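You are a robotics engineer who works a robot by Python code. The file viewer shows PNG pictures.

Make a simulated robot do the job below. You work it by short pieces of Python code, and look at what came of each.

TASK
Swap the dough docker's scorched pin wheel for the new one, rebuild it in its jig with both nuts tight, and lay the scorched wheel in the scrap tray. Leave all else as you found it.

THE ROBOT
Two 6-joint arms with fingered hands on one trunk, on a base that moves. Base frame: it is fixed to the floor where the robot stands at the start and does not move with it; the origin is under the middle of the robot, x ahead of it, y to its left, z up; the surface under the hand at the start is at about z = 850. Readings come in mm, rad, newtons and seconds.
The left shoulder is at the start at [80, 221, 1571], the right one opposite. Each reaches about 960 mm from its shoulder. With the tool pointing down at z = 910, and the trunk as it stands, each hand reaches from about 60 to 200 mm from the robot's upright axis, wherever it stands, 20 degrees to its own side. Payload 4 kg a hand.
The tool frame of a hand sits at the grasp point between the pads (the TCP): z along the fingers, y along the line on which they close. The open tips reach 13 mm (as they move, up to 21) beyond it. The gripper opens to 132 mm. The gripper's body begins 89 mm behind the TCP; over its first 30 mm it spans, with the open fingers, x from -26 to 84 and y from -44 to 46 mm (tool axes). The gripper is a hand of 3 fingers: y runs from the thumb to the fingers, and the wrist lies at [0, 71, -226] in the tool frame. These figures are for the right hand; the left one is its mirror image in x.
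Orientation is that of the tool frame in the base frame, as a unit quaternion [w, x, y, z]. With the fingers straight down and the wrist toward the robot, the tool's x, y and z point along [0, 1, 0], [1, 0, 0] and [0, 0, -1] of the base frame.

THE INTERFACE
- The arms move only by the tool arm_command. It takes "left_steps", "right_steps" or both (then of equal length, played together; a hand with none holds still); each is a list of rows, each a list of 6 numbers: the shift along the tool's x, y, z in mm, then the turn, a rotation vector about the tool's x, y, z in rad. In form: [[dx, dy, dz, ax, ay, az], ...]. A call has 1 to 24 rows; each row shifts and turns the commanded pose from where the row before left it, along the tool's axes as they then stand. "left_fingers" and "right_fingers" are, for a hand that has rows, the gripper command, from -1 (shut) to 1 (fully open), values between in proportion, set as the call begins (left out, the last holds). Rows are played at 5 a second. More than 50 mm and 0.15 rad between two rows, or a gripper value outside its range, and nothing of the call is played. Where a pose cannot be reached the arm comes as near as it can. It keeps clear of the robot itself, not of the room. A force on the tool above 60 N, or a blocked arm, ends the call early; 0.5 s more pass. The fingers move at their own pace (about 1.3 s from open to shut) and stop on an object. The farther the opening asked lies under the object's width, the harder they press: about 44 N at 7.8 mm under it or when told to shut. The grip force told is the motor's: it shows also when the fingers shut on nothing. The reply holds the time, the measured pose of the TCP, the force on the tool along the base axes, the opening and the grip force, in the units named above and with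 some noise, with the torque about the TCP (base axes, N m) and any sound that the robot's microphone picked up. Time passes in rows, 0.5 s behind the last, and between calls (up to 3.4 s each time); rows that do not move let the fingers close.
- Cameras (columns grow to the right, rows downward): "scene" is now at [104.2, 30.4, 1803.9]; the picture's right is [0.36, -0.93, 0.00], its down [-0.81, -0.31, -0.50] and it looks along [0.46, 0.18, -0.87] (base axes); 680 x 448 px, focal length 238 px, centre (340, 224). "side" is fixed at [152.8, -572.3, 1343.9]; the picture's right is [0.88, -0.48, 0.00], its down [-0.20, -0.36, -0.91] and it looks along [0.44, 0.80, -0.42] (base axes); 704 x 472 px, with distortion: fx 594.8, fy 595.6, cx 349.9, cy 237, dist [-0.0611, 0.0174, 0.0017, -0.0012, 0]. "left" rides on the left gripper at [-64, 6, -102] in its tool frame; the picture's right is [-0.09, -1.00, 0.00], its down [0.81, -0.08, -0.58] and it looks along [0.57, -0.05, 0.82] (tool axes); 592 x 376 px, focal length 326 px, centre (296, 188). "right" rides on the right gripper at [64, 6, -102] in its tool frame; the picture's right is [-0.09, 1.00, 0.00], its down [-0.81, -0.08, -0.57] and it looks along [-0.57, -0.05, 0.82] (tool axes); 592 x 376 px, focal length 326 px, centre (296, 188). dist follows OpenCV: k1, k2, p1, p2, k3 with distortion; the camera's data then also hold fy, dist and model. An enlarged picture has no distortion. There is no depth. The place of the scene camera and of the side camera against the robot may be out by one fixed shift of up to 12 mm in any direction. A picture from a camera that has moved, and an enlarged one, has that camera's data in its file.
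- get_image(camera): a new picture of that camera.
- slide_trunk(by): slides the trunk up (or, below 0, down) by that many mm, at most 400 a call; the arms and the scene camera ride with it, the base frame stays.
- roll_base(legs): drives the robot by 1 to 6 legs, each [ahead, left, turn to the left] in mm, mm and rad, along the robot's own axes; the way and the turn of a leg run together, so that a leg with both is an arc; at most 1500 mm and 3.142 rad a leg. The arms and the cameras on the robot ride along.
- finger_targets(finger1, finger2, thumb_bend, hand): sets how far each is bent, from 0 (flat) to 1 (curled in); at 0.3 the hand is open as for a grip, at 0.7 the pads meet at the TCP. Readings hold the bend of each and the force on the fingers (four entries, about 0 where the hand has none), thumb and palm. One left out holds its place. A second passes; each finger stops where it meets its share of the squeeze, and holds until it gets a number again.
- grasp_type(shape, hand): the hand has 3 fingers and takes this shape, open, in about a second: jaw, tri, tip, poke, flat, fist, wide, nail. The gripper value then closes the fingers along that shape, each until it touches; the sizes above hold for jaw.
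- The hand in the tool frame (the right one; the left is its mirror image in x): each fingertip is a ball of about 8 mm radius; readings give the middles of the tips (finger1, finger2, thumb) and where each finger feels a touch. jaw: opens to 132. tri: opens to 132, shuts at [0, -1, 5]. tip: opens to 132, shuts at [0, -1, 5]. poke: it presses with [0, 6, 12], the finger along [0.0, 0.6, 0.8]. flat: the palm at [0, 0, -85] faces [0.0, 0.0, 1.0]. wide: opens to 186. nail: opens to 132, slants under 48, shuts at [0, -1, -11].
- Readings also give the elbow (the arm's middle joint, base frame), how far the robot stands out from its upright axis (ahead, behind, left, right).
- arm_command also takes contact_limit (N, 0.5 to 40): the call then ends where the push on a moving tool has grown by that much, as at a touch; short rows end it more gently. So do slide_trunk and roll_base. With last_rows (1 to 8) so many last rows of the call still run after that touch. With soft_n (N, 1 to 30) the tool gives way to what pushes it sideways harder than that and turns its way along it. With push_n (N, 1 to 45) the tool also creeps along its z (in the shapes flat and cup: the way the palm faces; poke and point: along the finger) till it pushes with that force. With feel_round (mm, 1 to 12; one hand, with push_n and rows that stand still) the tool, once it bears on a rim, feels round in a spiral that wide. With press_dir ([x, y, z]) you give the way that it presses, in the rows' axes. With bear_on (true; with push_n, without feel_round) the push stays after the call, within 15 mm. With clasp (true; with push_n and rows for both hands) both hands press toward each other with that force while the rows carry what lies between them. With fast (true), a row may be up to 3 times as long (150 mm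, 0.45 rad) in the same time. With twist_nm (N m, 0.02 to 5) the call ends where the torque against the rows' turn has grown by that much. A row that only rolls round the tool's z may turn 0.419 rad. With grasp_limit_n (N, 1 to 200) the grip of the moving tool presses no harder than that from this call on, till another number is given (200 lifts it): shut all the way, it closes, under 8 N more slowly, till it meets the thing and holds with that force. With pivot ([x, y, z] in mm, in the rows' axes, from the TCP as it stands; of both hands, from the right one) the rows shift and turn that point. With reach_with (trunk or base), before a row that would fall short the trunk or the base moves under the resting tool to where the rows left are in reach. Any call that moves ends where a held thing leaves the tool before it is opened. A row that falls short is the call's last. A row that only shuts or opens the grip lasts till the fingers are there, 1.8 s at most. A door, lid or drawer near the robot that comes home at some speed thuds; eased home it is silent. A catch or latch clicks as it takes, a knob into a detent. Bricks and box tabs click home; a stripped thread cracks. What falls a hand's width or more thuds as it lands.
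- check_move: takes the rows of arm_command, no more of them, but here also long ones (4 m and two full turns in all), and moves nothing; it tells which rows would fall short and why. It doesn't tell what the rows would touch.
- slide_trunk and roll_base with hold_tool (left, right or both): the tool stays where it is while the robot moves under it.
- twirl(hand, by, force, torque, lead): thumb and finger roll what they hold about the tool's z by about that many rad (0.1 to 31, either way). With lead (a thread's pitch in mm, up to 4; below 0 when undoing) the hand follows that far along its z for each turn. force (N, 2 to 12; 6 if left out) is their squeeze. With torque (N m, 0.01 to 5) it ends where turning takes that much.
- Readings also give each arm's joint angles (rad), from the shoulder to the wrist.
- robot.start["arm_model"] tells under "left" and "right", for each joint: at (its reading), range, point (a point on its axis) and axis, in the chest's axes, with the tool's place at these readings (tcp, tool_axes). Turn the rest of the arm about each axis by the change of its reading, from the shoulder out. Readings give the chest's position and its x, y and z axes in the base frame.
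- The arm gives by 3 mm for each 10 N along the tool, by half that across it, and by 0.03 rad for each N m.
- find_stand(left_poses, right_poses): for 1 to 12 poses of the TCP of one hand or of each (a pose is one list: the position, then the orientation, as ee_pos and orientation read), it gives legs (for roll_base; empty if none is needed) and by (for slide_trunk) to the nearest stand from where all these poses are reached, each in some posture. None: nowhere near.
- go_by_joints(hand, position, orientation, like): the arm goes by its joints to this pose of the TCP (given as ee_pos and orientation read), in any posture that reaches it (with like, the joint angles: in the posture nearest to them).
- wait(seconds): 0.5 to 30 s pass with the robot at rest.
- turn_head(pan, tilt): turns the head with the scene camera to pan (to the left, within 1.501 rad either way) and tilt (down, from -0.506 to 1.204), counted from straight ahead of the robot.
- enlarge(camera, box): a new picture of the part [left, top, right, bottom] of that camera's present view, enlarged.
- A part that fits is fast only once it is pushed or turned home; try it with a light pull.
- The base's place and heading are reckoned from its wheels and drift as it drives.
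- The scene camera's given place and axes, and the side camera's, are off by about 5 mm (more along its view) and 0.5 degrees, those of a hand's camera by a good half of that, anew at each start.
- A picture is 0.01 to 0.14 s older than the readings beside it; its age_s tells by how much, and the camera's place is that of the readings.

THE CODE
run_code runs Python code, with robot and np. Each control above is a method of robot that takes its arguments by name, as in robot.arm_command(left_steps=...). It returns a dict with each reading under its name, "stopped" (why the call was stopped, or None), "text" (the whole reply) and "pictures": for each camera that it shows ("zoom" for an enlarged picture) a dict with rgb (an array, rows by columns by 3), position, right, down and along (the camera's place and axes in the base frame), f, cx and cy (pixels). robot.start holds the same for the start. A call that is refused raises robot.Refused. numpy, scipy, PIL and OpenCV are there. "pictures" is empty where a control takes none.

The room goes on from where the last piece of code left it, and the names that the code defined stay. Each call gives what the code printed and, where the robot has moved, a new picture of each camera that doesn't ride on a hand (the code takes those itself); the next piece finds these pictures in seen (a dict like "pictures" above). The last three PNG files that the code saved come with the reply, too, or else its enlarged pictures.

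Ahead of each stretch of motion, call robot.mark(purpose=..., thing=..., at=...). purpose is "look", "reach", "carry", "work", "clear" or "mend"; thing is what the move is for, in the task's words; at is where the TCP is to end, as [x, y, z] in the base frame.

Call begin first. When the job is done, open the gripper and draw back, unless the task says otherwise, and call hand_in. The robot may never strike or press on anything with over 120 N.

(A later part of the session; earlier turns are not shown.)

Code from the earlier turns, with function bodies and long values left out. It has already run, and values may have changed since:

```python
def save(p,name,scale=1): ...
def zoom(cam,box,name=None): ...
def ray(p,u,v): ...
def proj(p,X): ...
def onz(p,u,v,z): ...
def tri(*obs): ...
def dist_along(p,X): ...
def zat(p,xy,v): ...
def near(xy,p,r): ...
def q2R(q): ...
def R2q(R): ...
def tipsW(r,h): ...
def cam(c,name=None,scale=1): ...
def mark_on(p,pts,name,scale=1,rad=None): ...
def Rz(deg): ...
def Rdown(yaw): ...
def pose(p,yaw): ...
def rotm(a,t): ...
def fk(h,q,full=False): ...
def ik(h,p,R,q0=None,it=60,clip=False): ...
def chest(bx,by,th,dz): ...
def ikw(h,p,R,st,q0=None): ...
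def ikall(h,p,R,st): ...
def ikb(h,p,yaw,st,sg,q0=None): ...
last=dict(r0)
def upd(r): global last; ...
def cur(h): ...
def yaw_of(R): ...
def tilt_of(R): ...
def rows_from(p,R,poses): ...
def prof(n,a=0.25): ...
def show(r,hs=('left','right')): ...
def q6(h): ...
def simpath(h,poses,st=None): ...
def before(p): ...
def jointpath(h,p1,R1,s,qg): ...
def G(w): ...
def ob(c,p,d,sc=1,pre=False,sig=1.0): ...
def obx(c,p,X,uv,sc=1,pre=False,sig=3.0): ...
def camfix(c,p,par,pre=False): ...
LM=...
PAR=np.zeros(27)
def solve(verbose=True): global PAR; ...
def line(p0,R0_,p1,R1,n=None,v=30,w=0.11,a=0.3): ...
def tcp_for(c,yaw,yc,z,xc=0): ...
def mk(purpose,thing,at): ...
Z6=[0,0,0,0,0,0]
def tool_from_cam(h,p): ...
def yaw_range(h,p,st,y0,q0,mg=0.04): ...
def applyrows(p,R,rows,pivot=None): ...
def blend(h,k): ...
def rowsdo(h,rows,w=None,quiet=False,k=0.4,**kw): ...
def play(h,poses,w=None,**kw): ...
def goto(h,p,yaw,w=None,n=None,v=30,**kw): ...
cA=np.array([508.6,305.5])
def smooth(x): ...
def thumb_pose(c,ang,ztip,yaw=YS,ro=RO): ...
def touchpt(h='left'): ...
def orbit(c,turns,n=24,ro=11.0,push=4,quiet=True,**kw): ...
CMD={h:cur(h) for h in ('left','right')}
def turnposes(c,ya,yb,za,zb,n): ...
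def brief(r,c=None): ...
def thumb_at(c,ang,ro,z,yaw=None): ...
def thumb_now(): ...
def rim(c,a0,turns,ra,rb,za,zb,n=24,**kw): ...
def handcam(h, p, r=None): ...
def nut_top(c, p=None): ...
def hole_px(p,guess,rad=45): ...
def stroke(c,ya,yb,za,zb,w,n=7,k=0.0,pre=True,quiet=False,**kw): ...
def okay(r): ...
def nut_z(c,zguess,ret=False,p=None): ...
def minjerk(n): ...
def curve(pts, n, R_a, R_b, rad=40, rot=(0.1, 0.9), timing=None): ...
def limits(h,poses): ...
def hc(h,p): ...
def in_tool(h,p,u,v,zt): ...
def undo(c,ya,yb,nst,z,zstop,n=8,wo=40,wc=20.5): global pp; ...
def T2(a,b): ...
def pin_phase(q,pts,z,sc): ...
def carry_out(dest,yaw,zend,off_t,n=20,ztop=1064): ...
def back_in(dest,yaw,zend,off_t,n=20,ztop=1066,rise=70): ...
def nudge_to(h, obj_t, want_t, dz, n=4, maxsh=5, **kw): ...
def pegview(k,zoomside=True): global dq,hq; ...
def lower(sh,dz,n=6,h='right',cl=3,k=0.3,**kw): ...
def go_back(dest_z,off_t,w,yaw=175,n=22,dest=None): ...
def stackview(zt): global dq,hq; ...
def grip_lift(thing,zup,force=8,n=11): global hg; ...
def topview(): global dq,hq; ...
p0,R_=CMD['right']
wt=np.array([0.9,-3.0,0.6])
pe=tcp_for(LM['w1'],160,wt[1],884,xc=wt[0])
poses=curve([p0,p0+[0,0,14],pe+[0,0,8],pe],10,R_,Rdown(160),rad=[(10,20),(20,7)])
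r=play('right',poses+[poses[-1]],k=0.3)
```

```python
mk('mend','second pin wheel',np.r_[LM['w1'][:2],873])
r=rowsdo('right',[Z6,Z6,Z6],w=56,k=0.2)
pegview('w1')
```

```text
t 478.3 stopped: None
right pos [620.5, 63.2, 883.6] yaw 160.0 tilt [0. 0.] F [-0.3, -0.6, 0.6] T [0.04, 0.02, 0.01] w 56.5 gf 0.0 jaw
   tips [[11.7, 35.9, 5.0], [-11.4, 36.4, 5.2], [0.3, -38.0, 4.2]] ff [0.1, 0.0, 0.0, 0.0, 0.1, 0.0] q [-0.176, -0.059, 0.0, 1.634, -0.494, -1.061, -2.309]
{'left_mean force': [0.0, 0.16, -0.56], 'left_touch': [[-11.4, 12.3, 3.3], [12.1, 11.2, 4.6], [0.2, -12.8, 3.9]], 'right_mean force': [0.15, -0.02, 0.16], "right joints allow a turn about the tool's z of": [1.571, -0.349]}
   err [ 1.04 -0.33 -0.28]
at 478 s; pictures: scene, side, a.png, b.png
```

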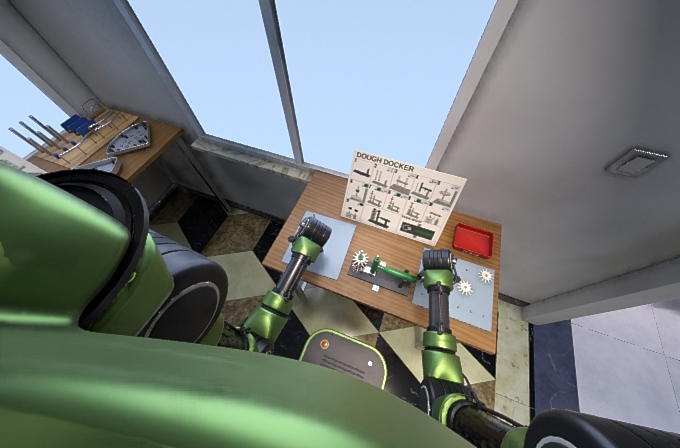

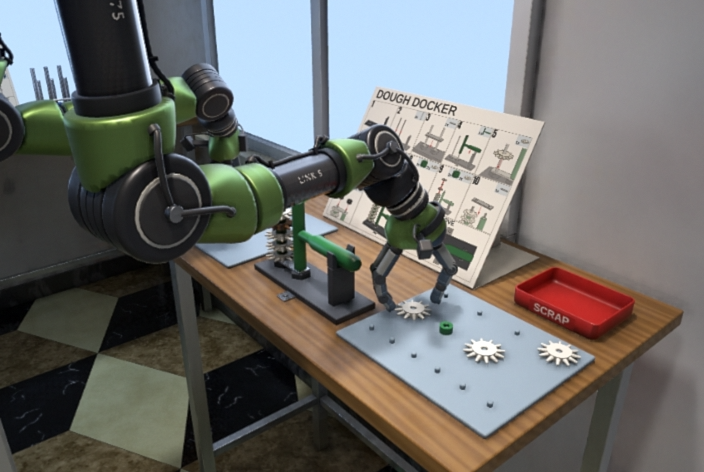

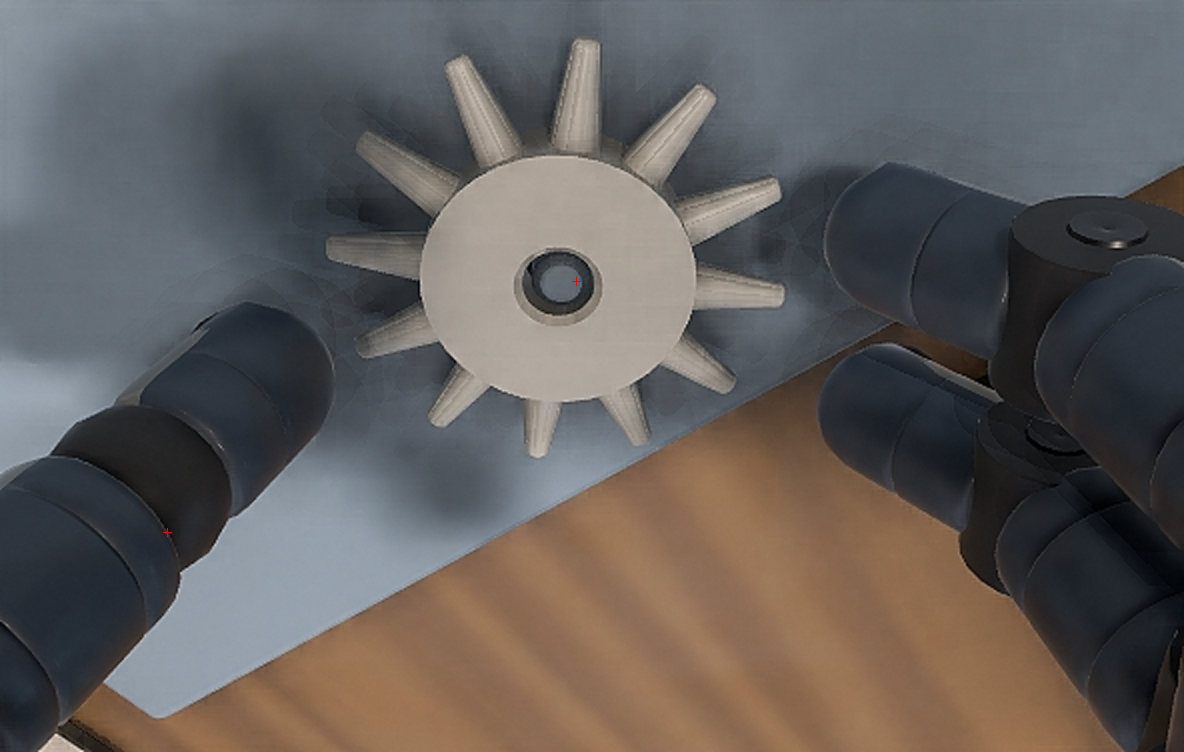

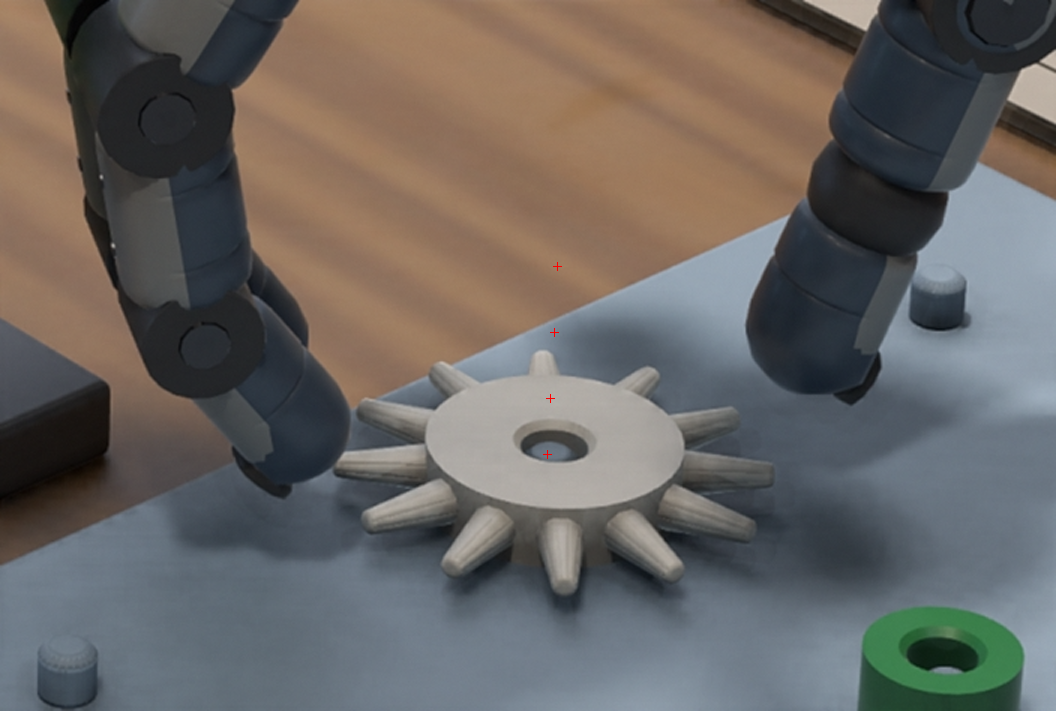

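```python
ST_=np.array([0,2.2])
mk('reach','second spacer',tcp_for(cA,175,2.2,979))
p0,R_=CMD['right']
poses=back_in(cA,175,984,ST_,n=21,rise=70);poses=poses+[poses[-1]]
print(limits('right',poses));print(np.array([p for p,R in poses])[:14])
r=play('right',poses,w=31,k=0.4)
stackview(975.5)
```

```text
(np.float64(35.7), np.float64(0.03), np.float64(0.34), np.float64(0.0001))
[[ 619.67   63.46  885.51]
 [ 619.67   63.46  891.15]
 [ 619.67   63.46  901.32]
 [ 619.64   63.52  916.28]
 [ 618.84   65.31  935.85]
 [ 616.01   71.58  958.94]
 [ 610.29   84.28  983.24]
 [ 601.59  103.61 1006.2 ]
 [ 590.5   128.25 1026.31]
 [ 578.02  155.97 1044.05]
 [ 564.6   185.79 1058.31]
 [ 550.57  216.95 1066.54]
 [ 536.75  247.65 1068.13]
 [ 523.9   276.18 1068.36]]
t 483.5 stopped: None
right pos [508.3, 306.8, 984.6] yaw 175.0 tilt [ 0.16 -0.01] F [1.3, 0.6, -0.1] T [0.01, -0.02, -0.02] w 31.2 gf 0.0 jaw
   tips [[11.7, 23.9, 5.6], [-11.7, 23.2, 4.7], [0.4, -24.3, 4.0]] ff [0.0, 0.1, 0.1, 0.0, 0.0, 0.1] q [-0.829, 0.091, 0.0, 1.758, -0.613, -1.496, -2.112]
{'left_touch': [[-12.0, 11.7, 3.6], [11.6, 11.3, 5.2], [-0.2, -13.9, 4.4]], "right joints allow a turn about the tool's z of": [0.873, -0.698]}
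   err [-2.49  1.49  0.6 ]
at 483 s; pictures: scene, side, a.png, b.png
```

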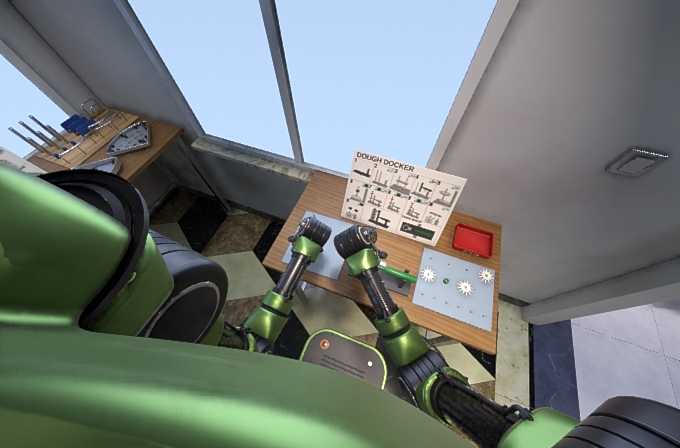

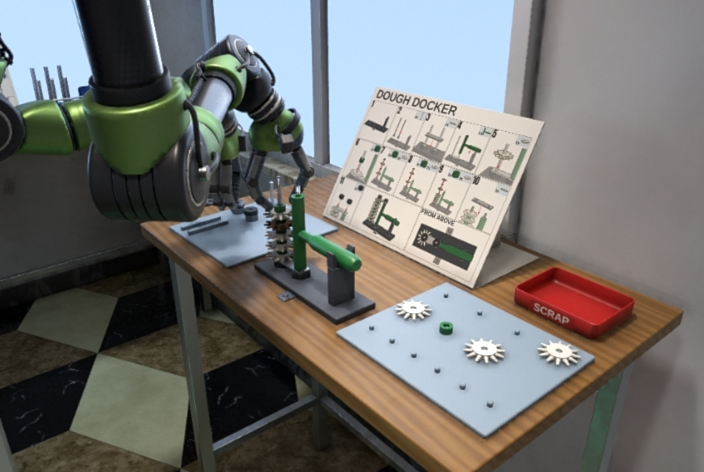

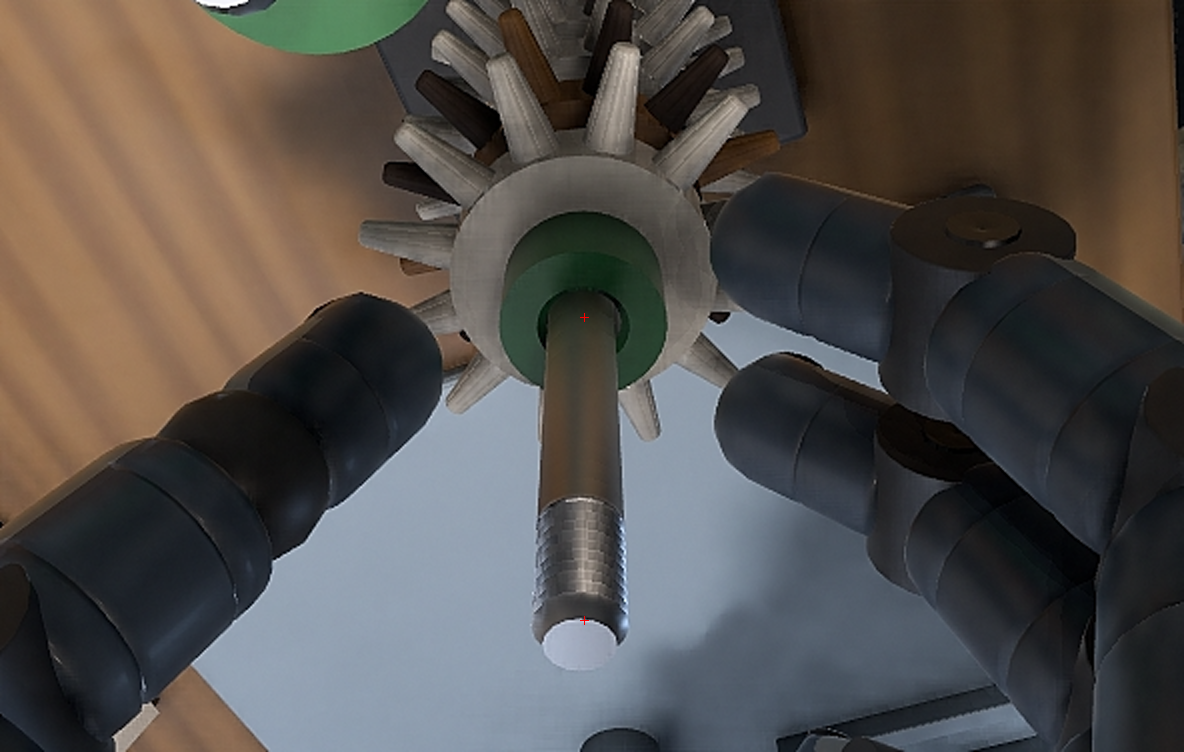

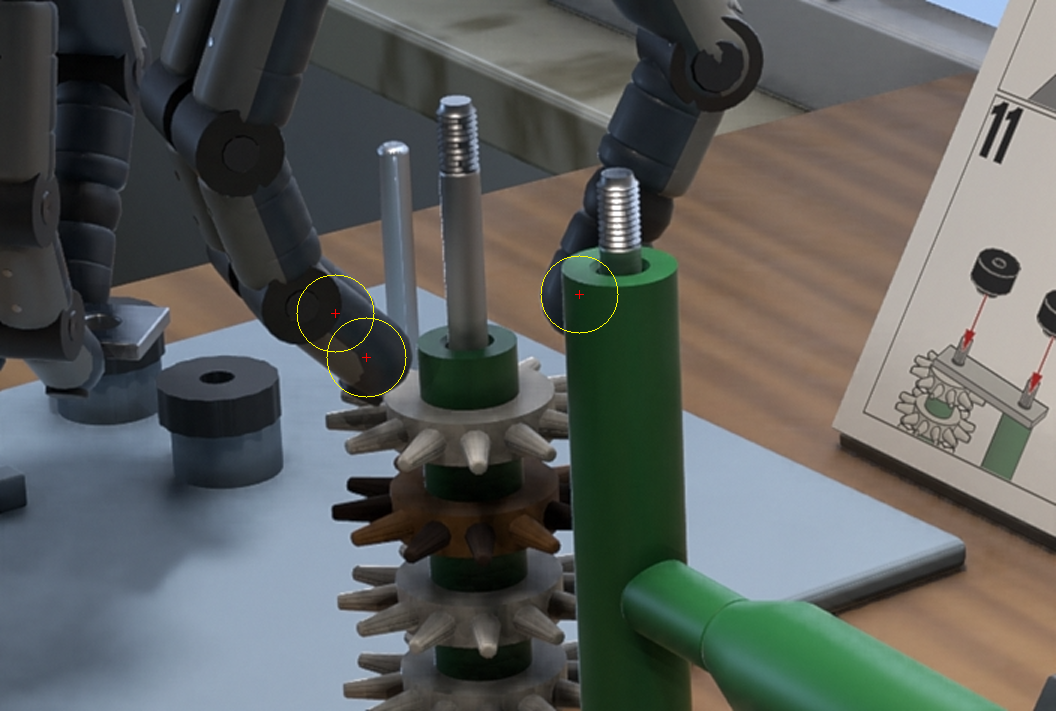

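```python
st=in_tool('right',hq,584/2,326/2,8.8);bt=in_tool('right',hq,580/2,644/2,-41.0);print(st,bt)
r=nudge_to('right',st,ST_,-5.0,n=4,k=0.2,contact_limit=2.5)
def grip_spacer():
    r=rowsdo('right',[Z6]*2,w=0,grasp_limit_n=7,k=0.1)
    ff=r['right_finger forces'];t=r['right_fingertips']
    assert min(ff[0],ff[1])>0.8 and ff[4]>2 and max(t[0][1],t[1][1])<17.5 and abs(t[0][1]-t[1][1])<4.5,'grip'
def lift_to(zup,n=11):
    p0,R_=CMD['right']
    return play('right',line(p0,R_,np.r_[p0[:2],zup],R_,n=n,a=0.35),k=0.3,contact_limit=4)
grip_spacer()
mk('carry','second spacer',np.r_[LM['s1'][:2],873])
r=lift_to(1050,n=12)
topview()
```

```text
[ 0.1  -0.41  8.8 ] [ -1.23  -1.02 -41.  ]
shift [ 2.59 -0.33  0.  ] dz -5.0
t 484.6 stopped: None
right pos [511.1, 305.5, 979.0] yaw 174.9 tilt [ 0.15 -0.17] F [0.3, -0.9, -1.1] T [0.02, 0.03, 0.01] w 31.2 gf 0.1 jaw
   tips [[11.7, 23.9, 5.6], [-11.7, 23.2, 4.7], [0.4, -24.3, 4.0]] ff [0.0, 0.0, 0.0, 0.1, 0.0, 0.0] q [-0.82, 0.093, 0.0, 1.742, -0.611, -1.48, -2.11]
{'left_touch': [[-11.4, 11.5, 3.7], [11.2, 10.3, 4.4], [0.0, -12.7, 4.3]], "right joints allow a turn about the tool's z of": [0.873, -0.698]}
   err [-1.28 -0.08 -0.24]
t 486.1 stopped: None
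right pos [511.2, 305.7, 979.1] yaw 175.0 tilt [ 0.16 -0.01] F [-0.1, -0.6, 0.4] T [0.02, 0.03, 0.02] w 10.4 gf 5.2 jaw
   tips [[11.6, 13.6, 4.6], [-12.1, 14.2, 5.7], [-0.1, -11.8, 3.9]] ff [3.2, 2.3, 0.0, 0.0, 5.0, 0.1] q [-0.82, 0.093, 0.0, 1.742, -0.611, -1.48, -2.11]
{'left_mean force': [0.11, 0.01, -0.55], 'left_touch': [[-12.7, 12.7, 4.3], [11.4, 11.4, 5.5], [0.0, -13.0, 4.0]], 'right_mean force': [-0.24, -0.1, 0.08], 'right_touch': [[7.2, 9.1, 5.2], [-6.9, 9.8, 5.5], [-0.2, -5.8, 4.1]], "right joints allow a turn about the tool's z of": [0.873, -0.698]}
   err [-0.93  0.14 -0.09]
t 489.7 stopped: None
right pos [511.8, 305.0, 1049.8] yaw 175.0 tilt [ 0.16 -0.01] F [-0.6, 0.1, 0.7] T [0.02, 0.02, -0.02] w 10.4 gf 5.3 jaw
   tips [[11.6, 13.6, 4.6], [-11.3, 13.6, 5.3], [0.4, -13.5, 3.9]] ff [3.0, 2.3, 0.1, 0.1, 4.9, 0.0] q [-0.82, 0.138, 0.0, 1.897, -0.609, -1.644, -2.225]
{'left_touch': [[-12.3, 12.1, 3.7], [10.4, 11.1, 4.9], [-0.3, -13.6, 3.4]], 'right_touch': [[7.9, 9.8, 4.9], [-6.9, 9.0, 4.6], [0.2, -6.0, 3.8]], "right joints allow a turn about the tool's z of": [0.524, -0.698]}
   err [-0.23 -0.57 -0.2 ]
at 490 s; pictures: scene, side, a.png, b.png
```

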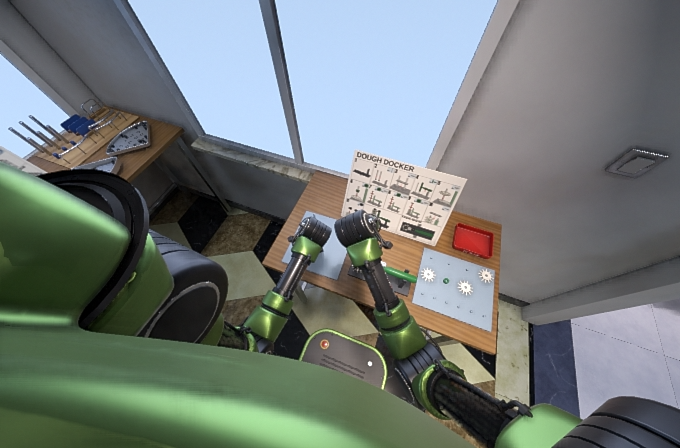

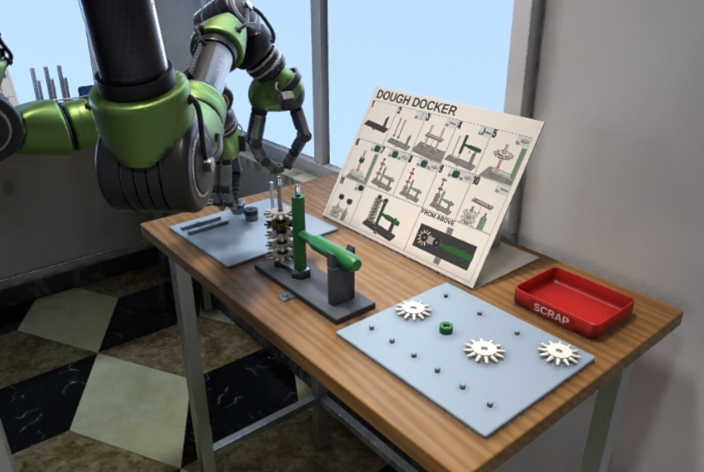

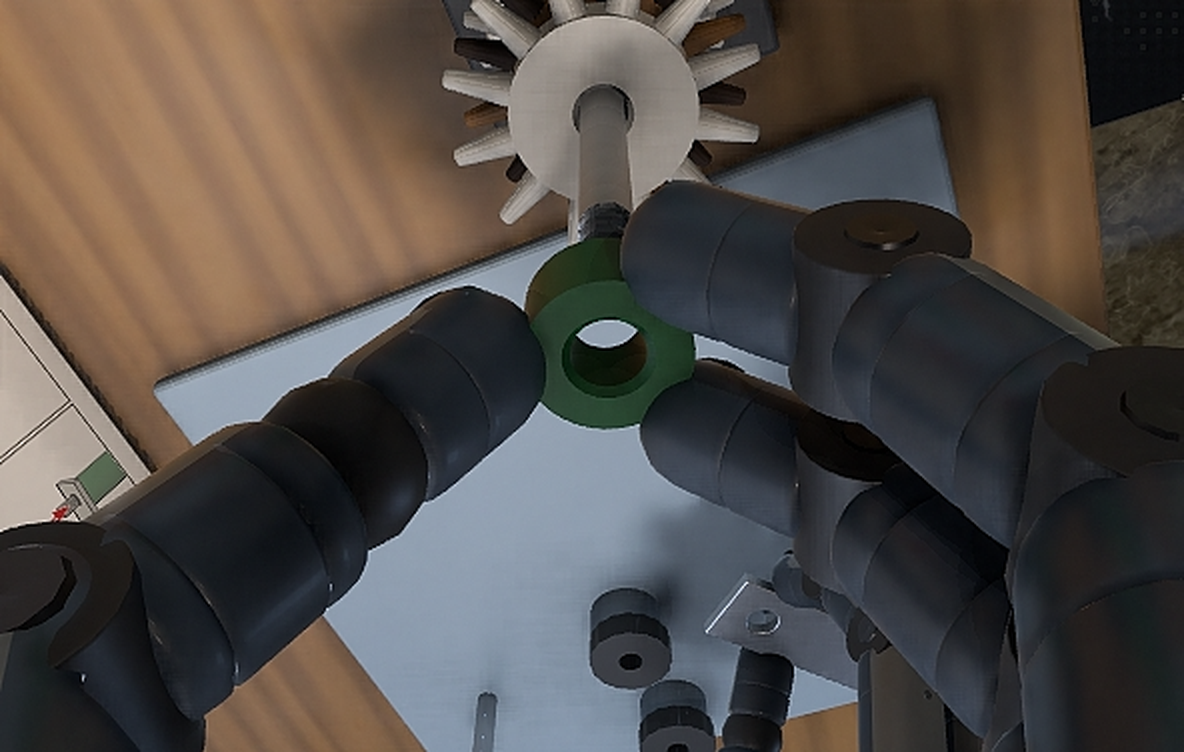

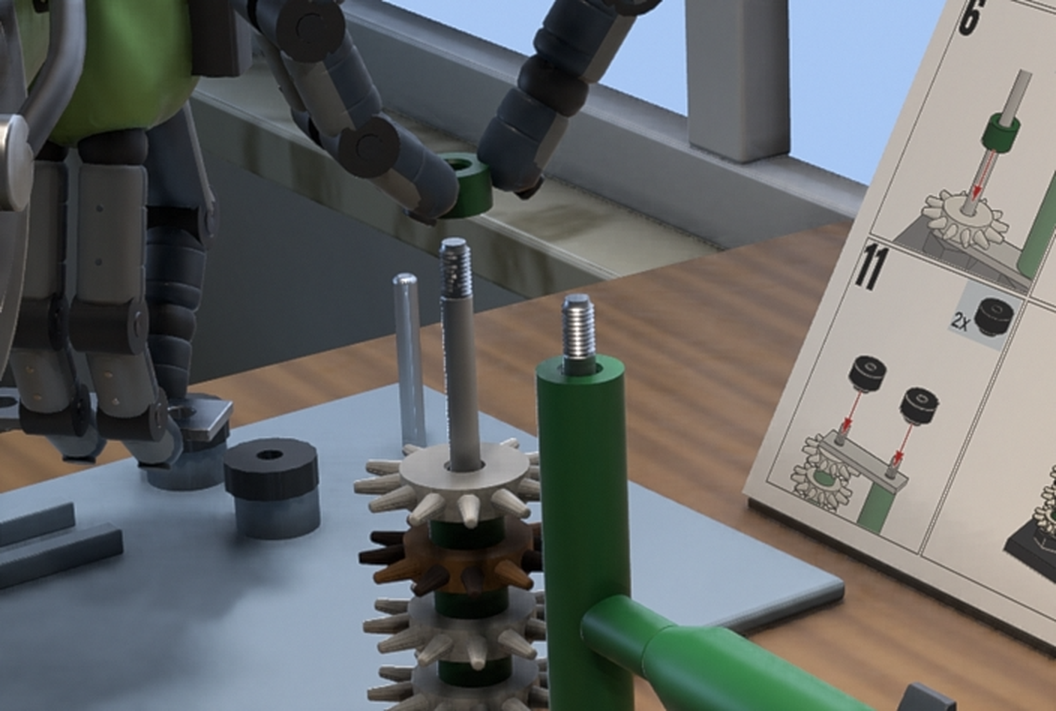

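```python
s1_=cam('side');save(s1_,'c.png',1.5)
topview()
show(last)
```

```text
t 489.7 stopped: None
left pos [478.1, 486.5, 927.6] yaw 231.7 tilt [ 0. -0.] F [-0.3, 0.1, -0.6] T [0.01, -0.04, 0.04] w 21.5 gf 14.2 tip
   tips [[-11.9, 17.0, 3.9], [12.1, 16.7, 4.8], [-0.3, -19.3, 3.9]] ff [5.6, 6.5, 0.0, 0.0, 11.9, 0.1] q [-0.07, -0.229, 0.0, 1.922, -0.515, -1.208, -2.283]
right pos [511.8, 305.0, 1049.8] yaw 175.0 tilt [ 0.16 -0.01] F [-0.6, 0.1, 0.7] T [0.02, 0.02, -0.02] w 10.4 gf 5.3 jaw
   tips [[11.6, 13.6, 4.6], [-11.3, 13.6, 5.3], [0.4, -13.5, 3.9]] ff [3.0, 2.3, 0.1, 0.1, 4.9, 0.0] q [-0.82, 0.138, 0.0, 1.897, -0.609, -1.644, -2.225]
{'left_touch': [[-12.3, 12.1, 3.7], [10.4, 11.1, 4.9], [-0.3, -13.6, 3.4]], 'right_touch': [[7.9, 9.8, 4.9], [-6.9, 9.0, 4.6], [0.2, -6.0, 3.8]], "right joints allow a turn about the tool's z of": [0.524, -0.698]}
at 490 s; pictures: c.png, a.png, b.png
```

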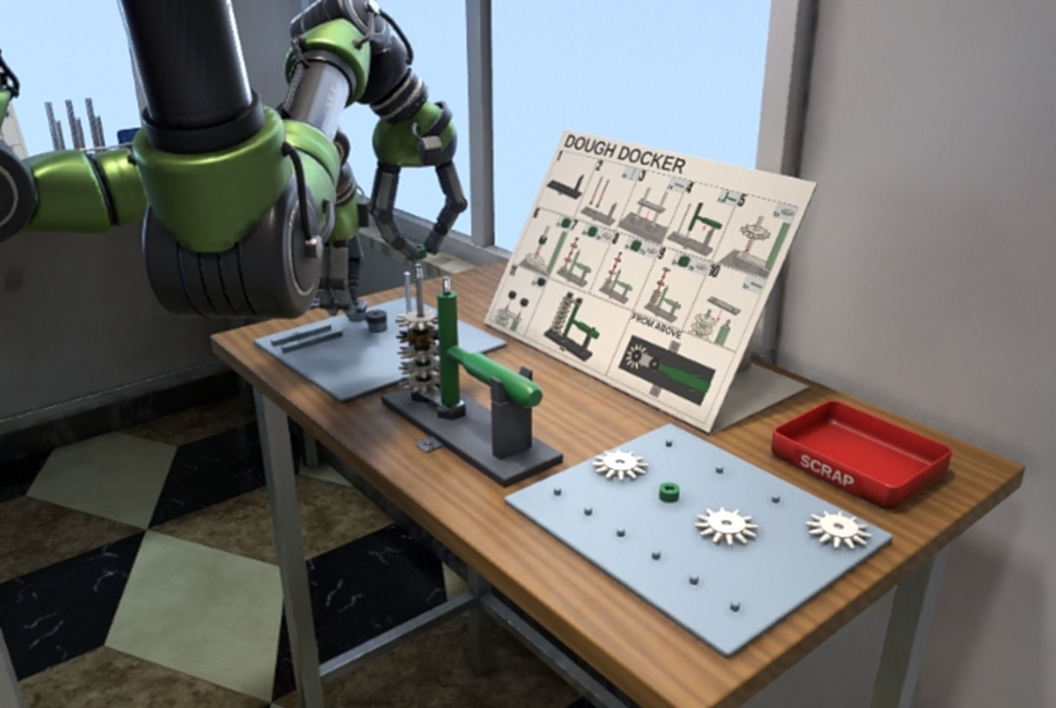

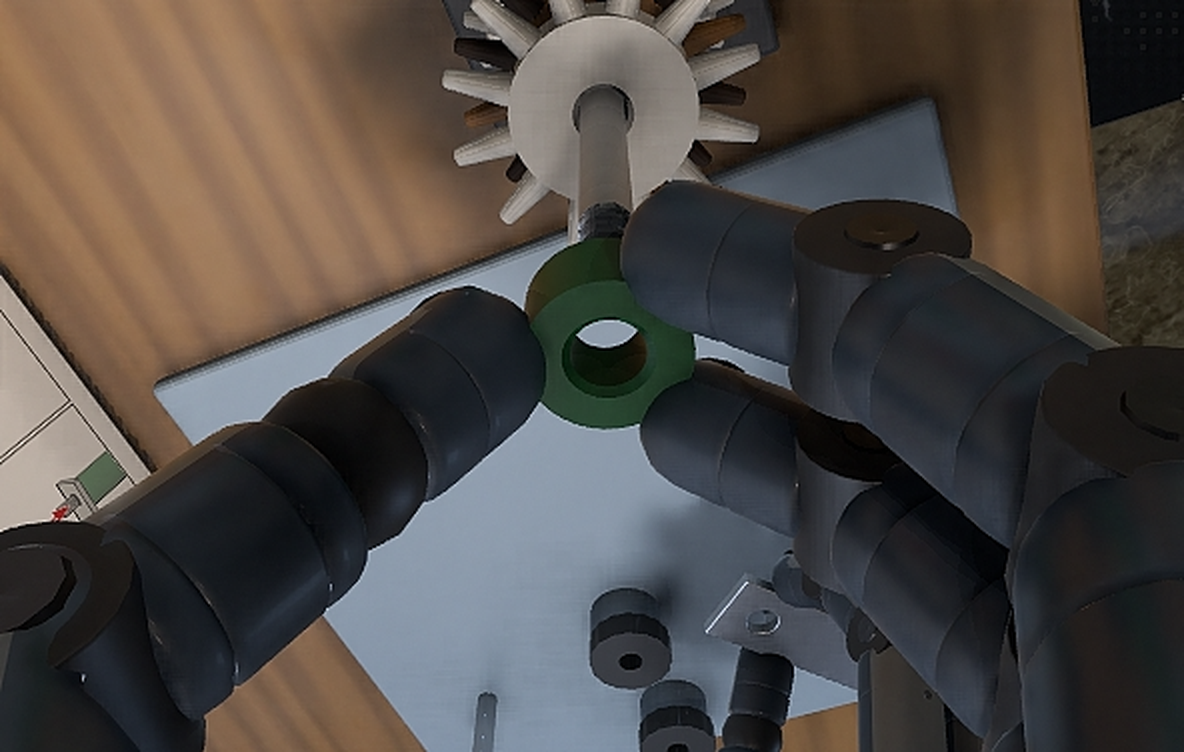

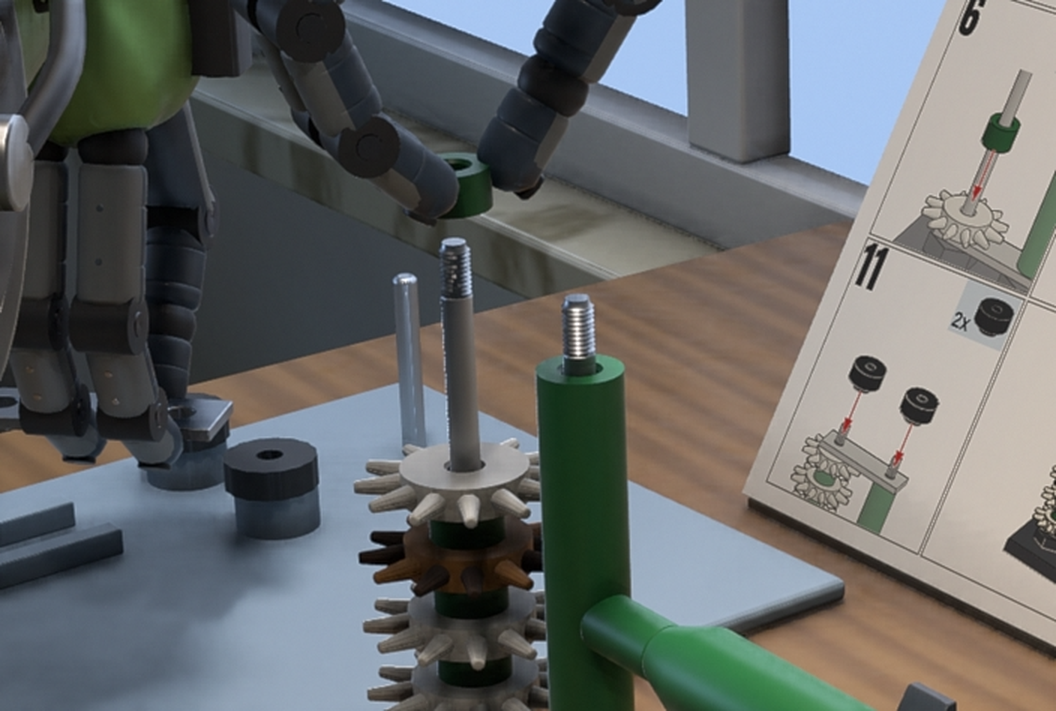

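```python
p=zoom('side',[335,85,455,205]);save(p,'a.png',1.6)
p=zoom('side',[430,105,550,225]);save(p,'b.png',1.6)
p=zoom('side',[320,170,510,295]);save(p,'c.png',1.6)
```

```text
at 490 s; pictures: a.png, b.png, c.png
```

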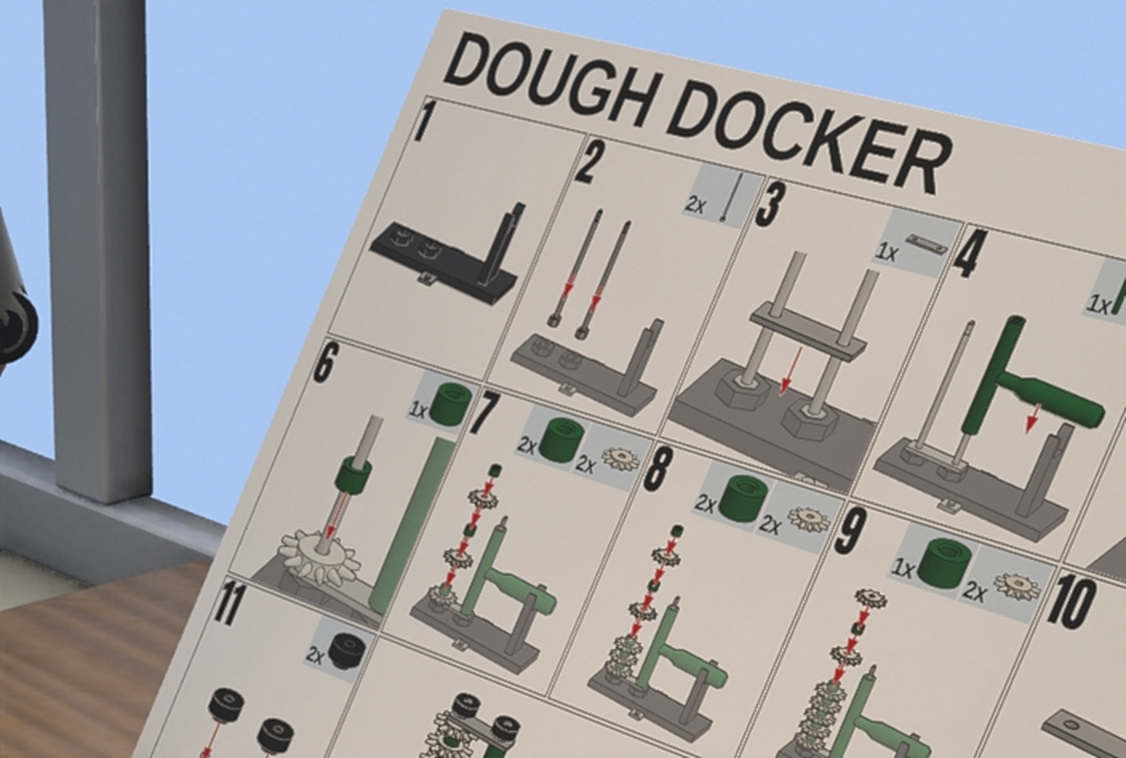

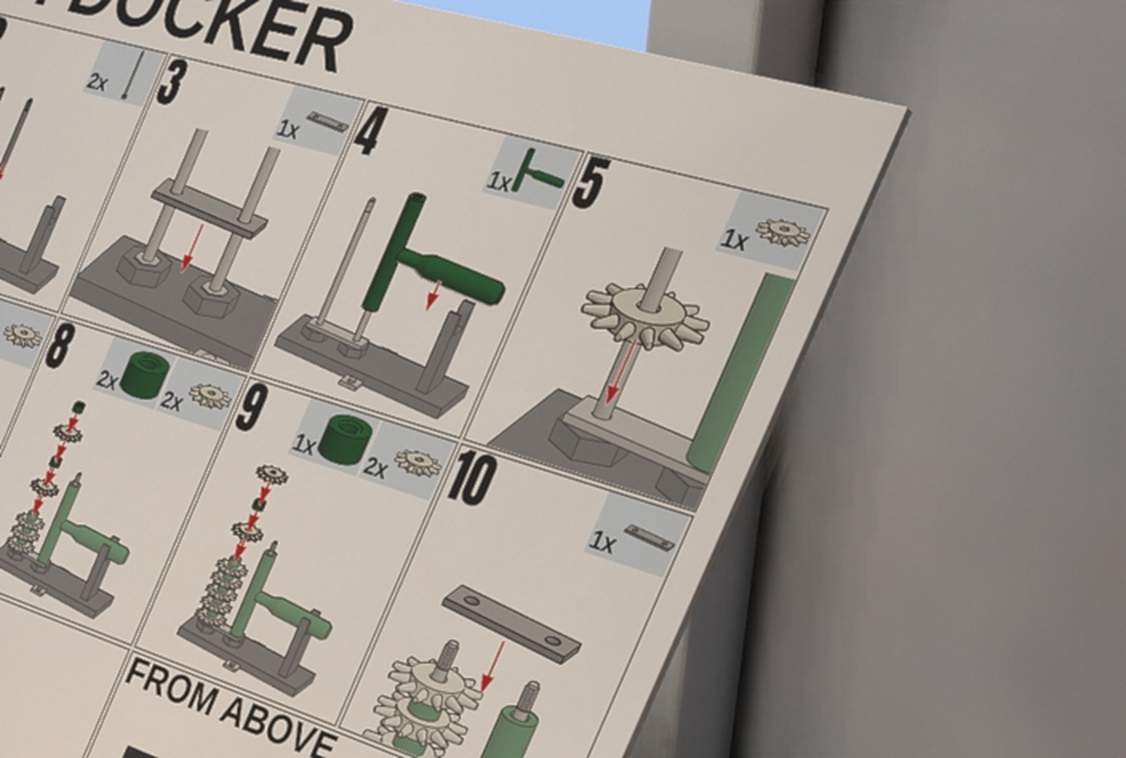

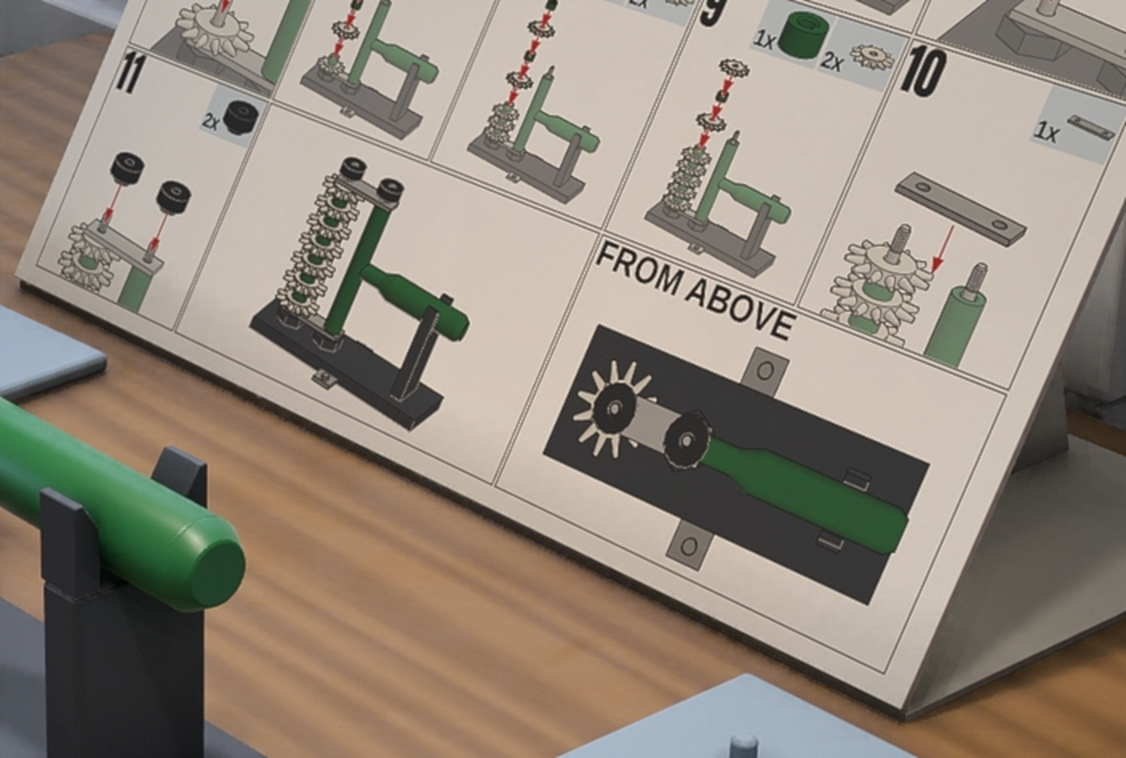

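```python
# measure the pin phase of the wheels below while the camera is here
q=hc('right',hq)
print('W5',pin_phase(q,[(445,79),(457,157),(504,217),(757,132),(757,54)],959.5,2))
print('W4',pin_phase(q,[(456,46),(467,118),(511,175),(708,160),(742,96),(741,22)],939.5,2))
offS=np.array([-0.9,2.2])
poses=carry_out(LM['s1'],160,890,offS,n=20);poses+= [poses[-1]]
lim=limits('right',poses);print(lim);assert lim[0]<50 and lim[2]>0.05
mk('carry','second spacer',tcp_for(LM['s1'],160,2.2,873.5))
r=play('right',poses,k=0.4)
pegview('s1')
```

```text
W5 (array([508.98, 306.76]), np.float64(29.0408941229419), np.float64(9.785108489819718))
W4 (array([509.02, 306.62]), np.float64(28.791098700274137), np.float64(9.997024763907369))
(np.float64(30.5), np.float64(0.031), np.float64(0.35), np.float64(0.0001))
t 493.9 stopped: None
right pos [544.3, 50.2, 890.4] yaw 160.0 tilt [ 0.07 -0.09] F [-0.3, -0.4, 0.3] T [-0.01, 0.02, 0.02] w 10.4 gf 4.9 jaw
   tips [[11.6, 13.6, 4.6], [-11.3, 13.6, 5.3], [0.4, -13.5, 3.9]] ff [2.8, 2.3, 0.0, 0.0, 4.8, 0.0] q [-0.227, -0.262, 0.0, 1.841, -0.522, -1.091, -2.26]
{'left_touch': [[-11.7, 12.0, 3.8], [10.4, 10.6, 4.8], [0.4, -13.1, 4.0]], 'right_touch': [[6.8, 9.2, 5.0], [-6.7, 10.0, 5.5], [0.0, -5.7, 3.8]], "right joints allow a turn about the tool's z of": [1.396, -0.524]}
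   err [ 1.24 -0.6   0.4 ]
at 494 s; pictures: scene, side, a.png, b.png
```

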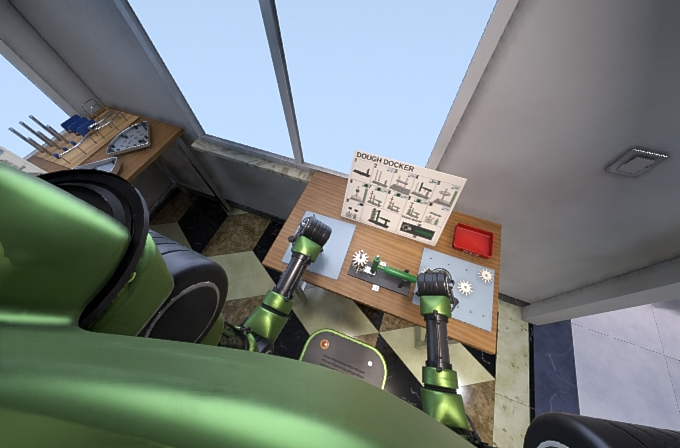

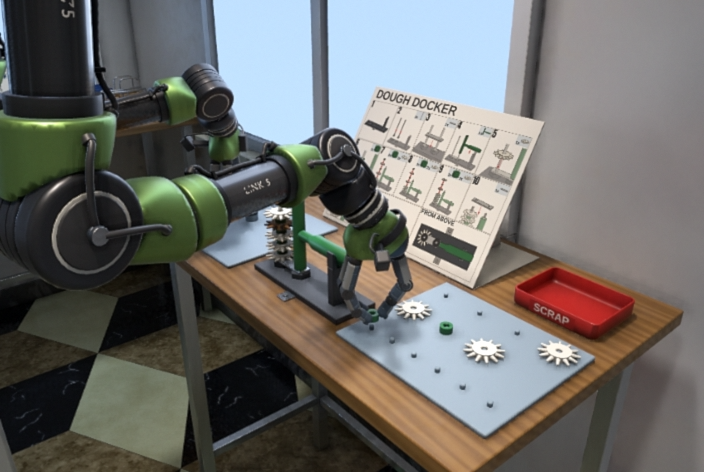

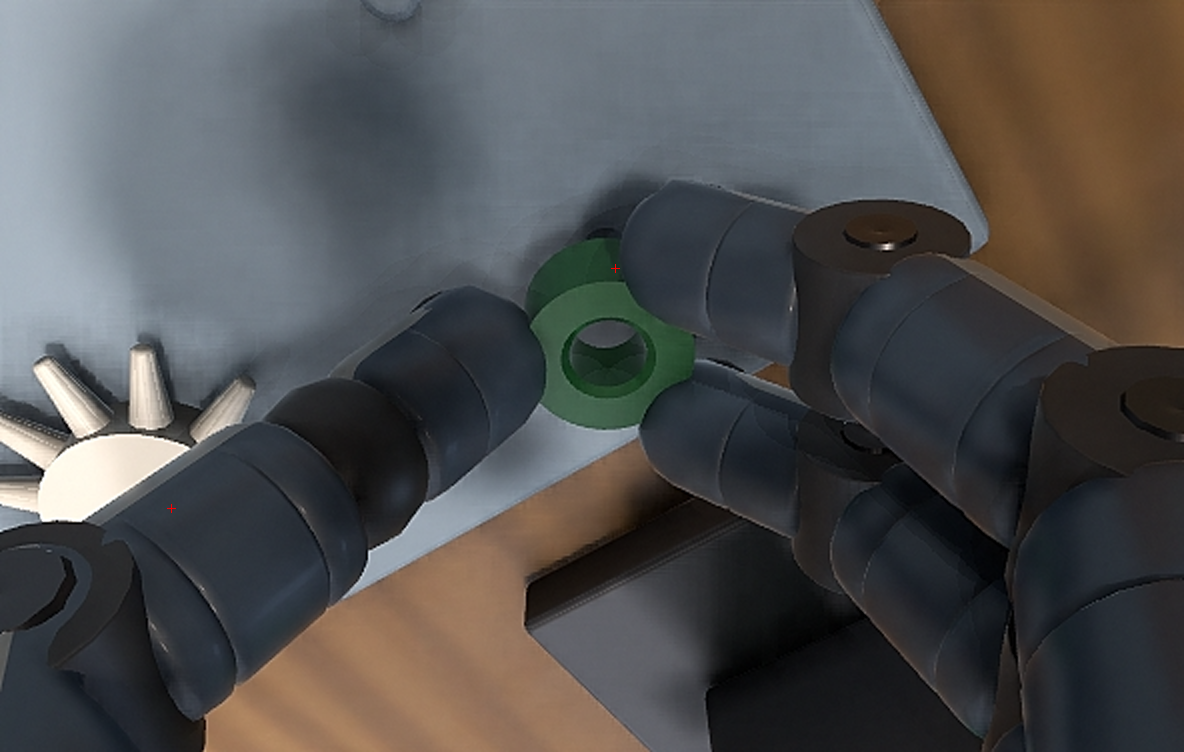

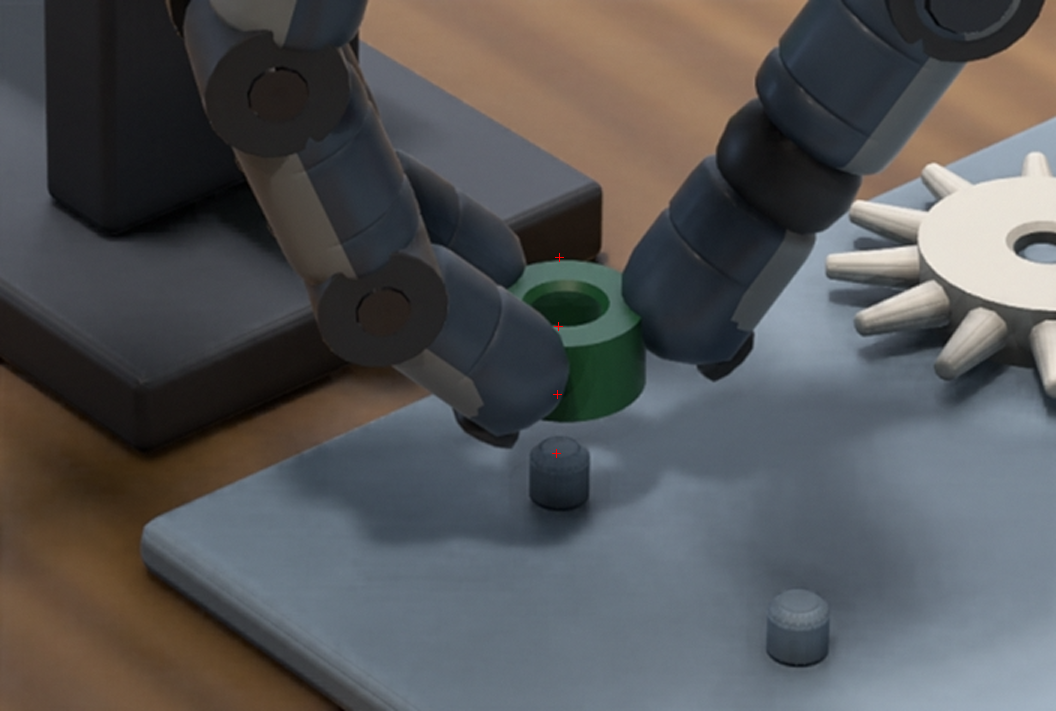

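```python
print(in_tool('right',hq,607/2,357/2,3.5))
zt=cur('right')[0][2]-858
print('peg base near edge',in_tool('right',hq,603/2,229/2,zt), 'next peg',in_tool('right',hq,391/2,22/2,zt-6))
qs=camfix('side',dq,PAR)
print('peg',onz(qs,560/1.5,445/1.5,865),'spacer',onz(qs,568/1.5,302/1.5,886.7))
print(CMD['right'][0], CMD['right'][0]+CMD['right'][1]@np.r_[offS,0])
p=zoom('right',[270,105,340,165]);save(p,'a.png',1.6)
```

```text
[-1.21  2.17  3.5 ]
peg base near edge [ 1.47  2.41 32.4 ] next peg [ 32.75 -20.38  26.4 ]
peg [542.19  52.91 865.  ] spacer [542.25  51.68 886.7 ]
[543.55  50.56 890.16] [541.79  52.16 890.16]
at 494 s; pictures: a.png
```

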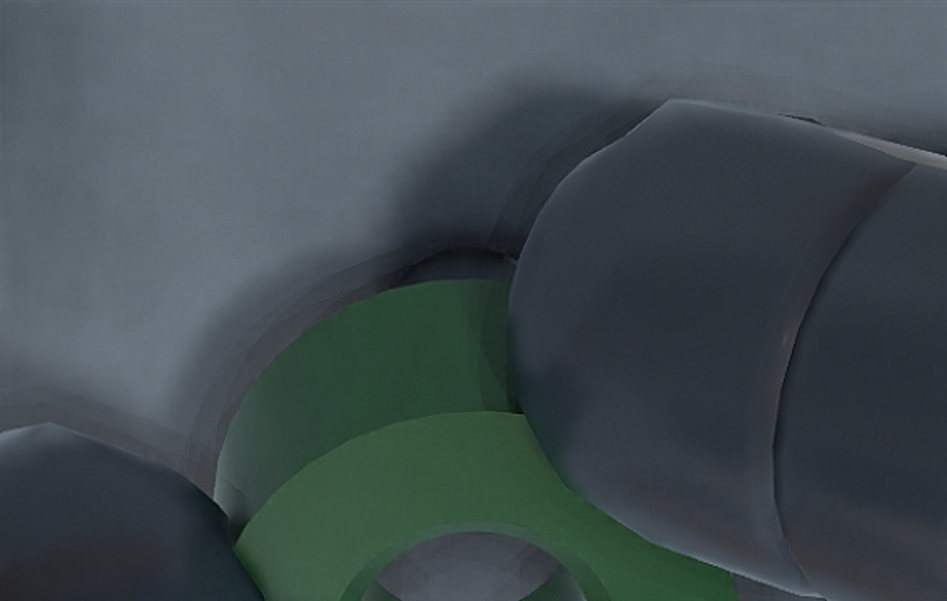

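```python
r=lower(np.array([0.1,1.25]),-17.0,n=6,cl=3)
pegview('s1')
```

```text
t 495.8 stopped: stopped in row 6 (right hand): the force on the tool changed by as much as was asked; the commanded pose now lies on the row's line, as far along as the tool got
right pos [544.2, 51.3, 876.2] yaw 160.0 tilt [-0.03 -0.16] F [0.6, -0.9, -1.5] T [0.03, -0.02, 0.01] w 10.4 gf 6.3 jaw
   tips [[12.0, 13.0, 4.6], [-11.3, 13.6, 5.3], [0.4, -13.5, 3.9]] ff [3.8, 2.9, 0.0, 0.0, 5.7, 0.0] q [-0.232, -0.253, 0.0, 1.796, -0.534, -1.061, -2.234]
{'left_touch': [[-11.3, 12.0, 4.5], [11.2, 11.1, 4.2], [-1.0, -12.5, 3.7]], 'right_touch': [[7.4, 9.3, 4.6], [-7.5, 9.3, 4.2], [0.0, -5.7, 4.2]], "right joints allow a turn about the tool's z of": [1.571, -0.524], 'stopped in row 6 (right hand)': "the force on the tool changed by as much as was asked; the commanded pose now lies on the row's line, as far along as the tool got"}
   err [ 0.55 -0.51  3.04]
at 496 s; pictures: scene, side, a.png, b.png
```

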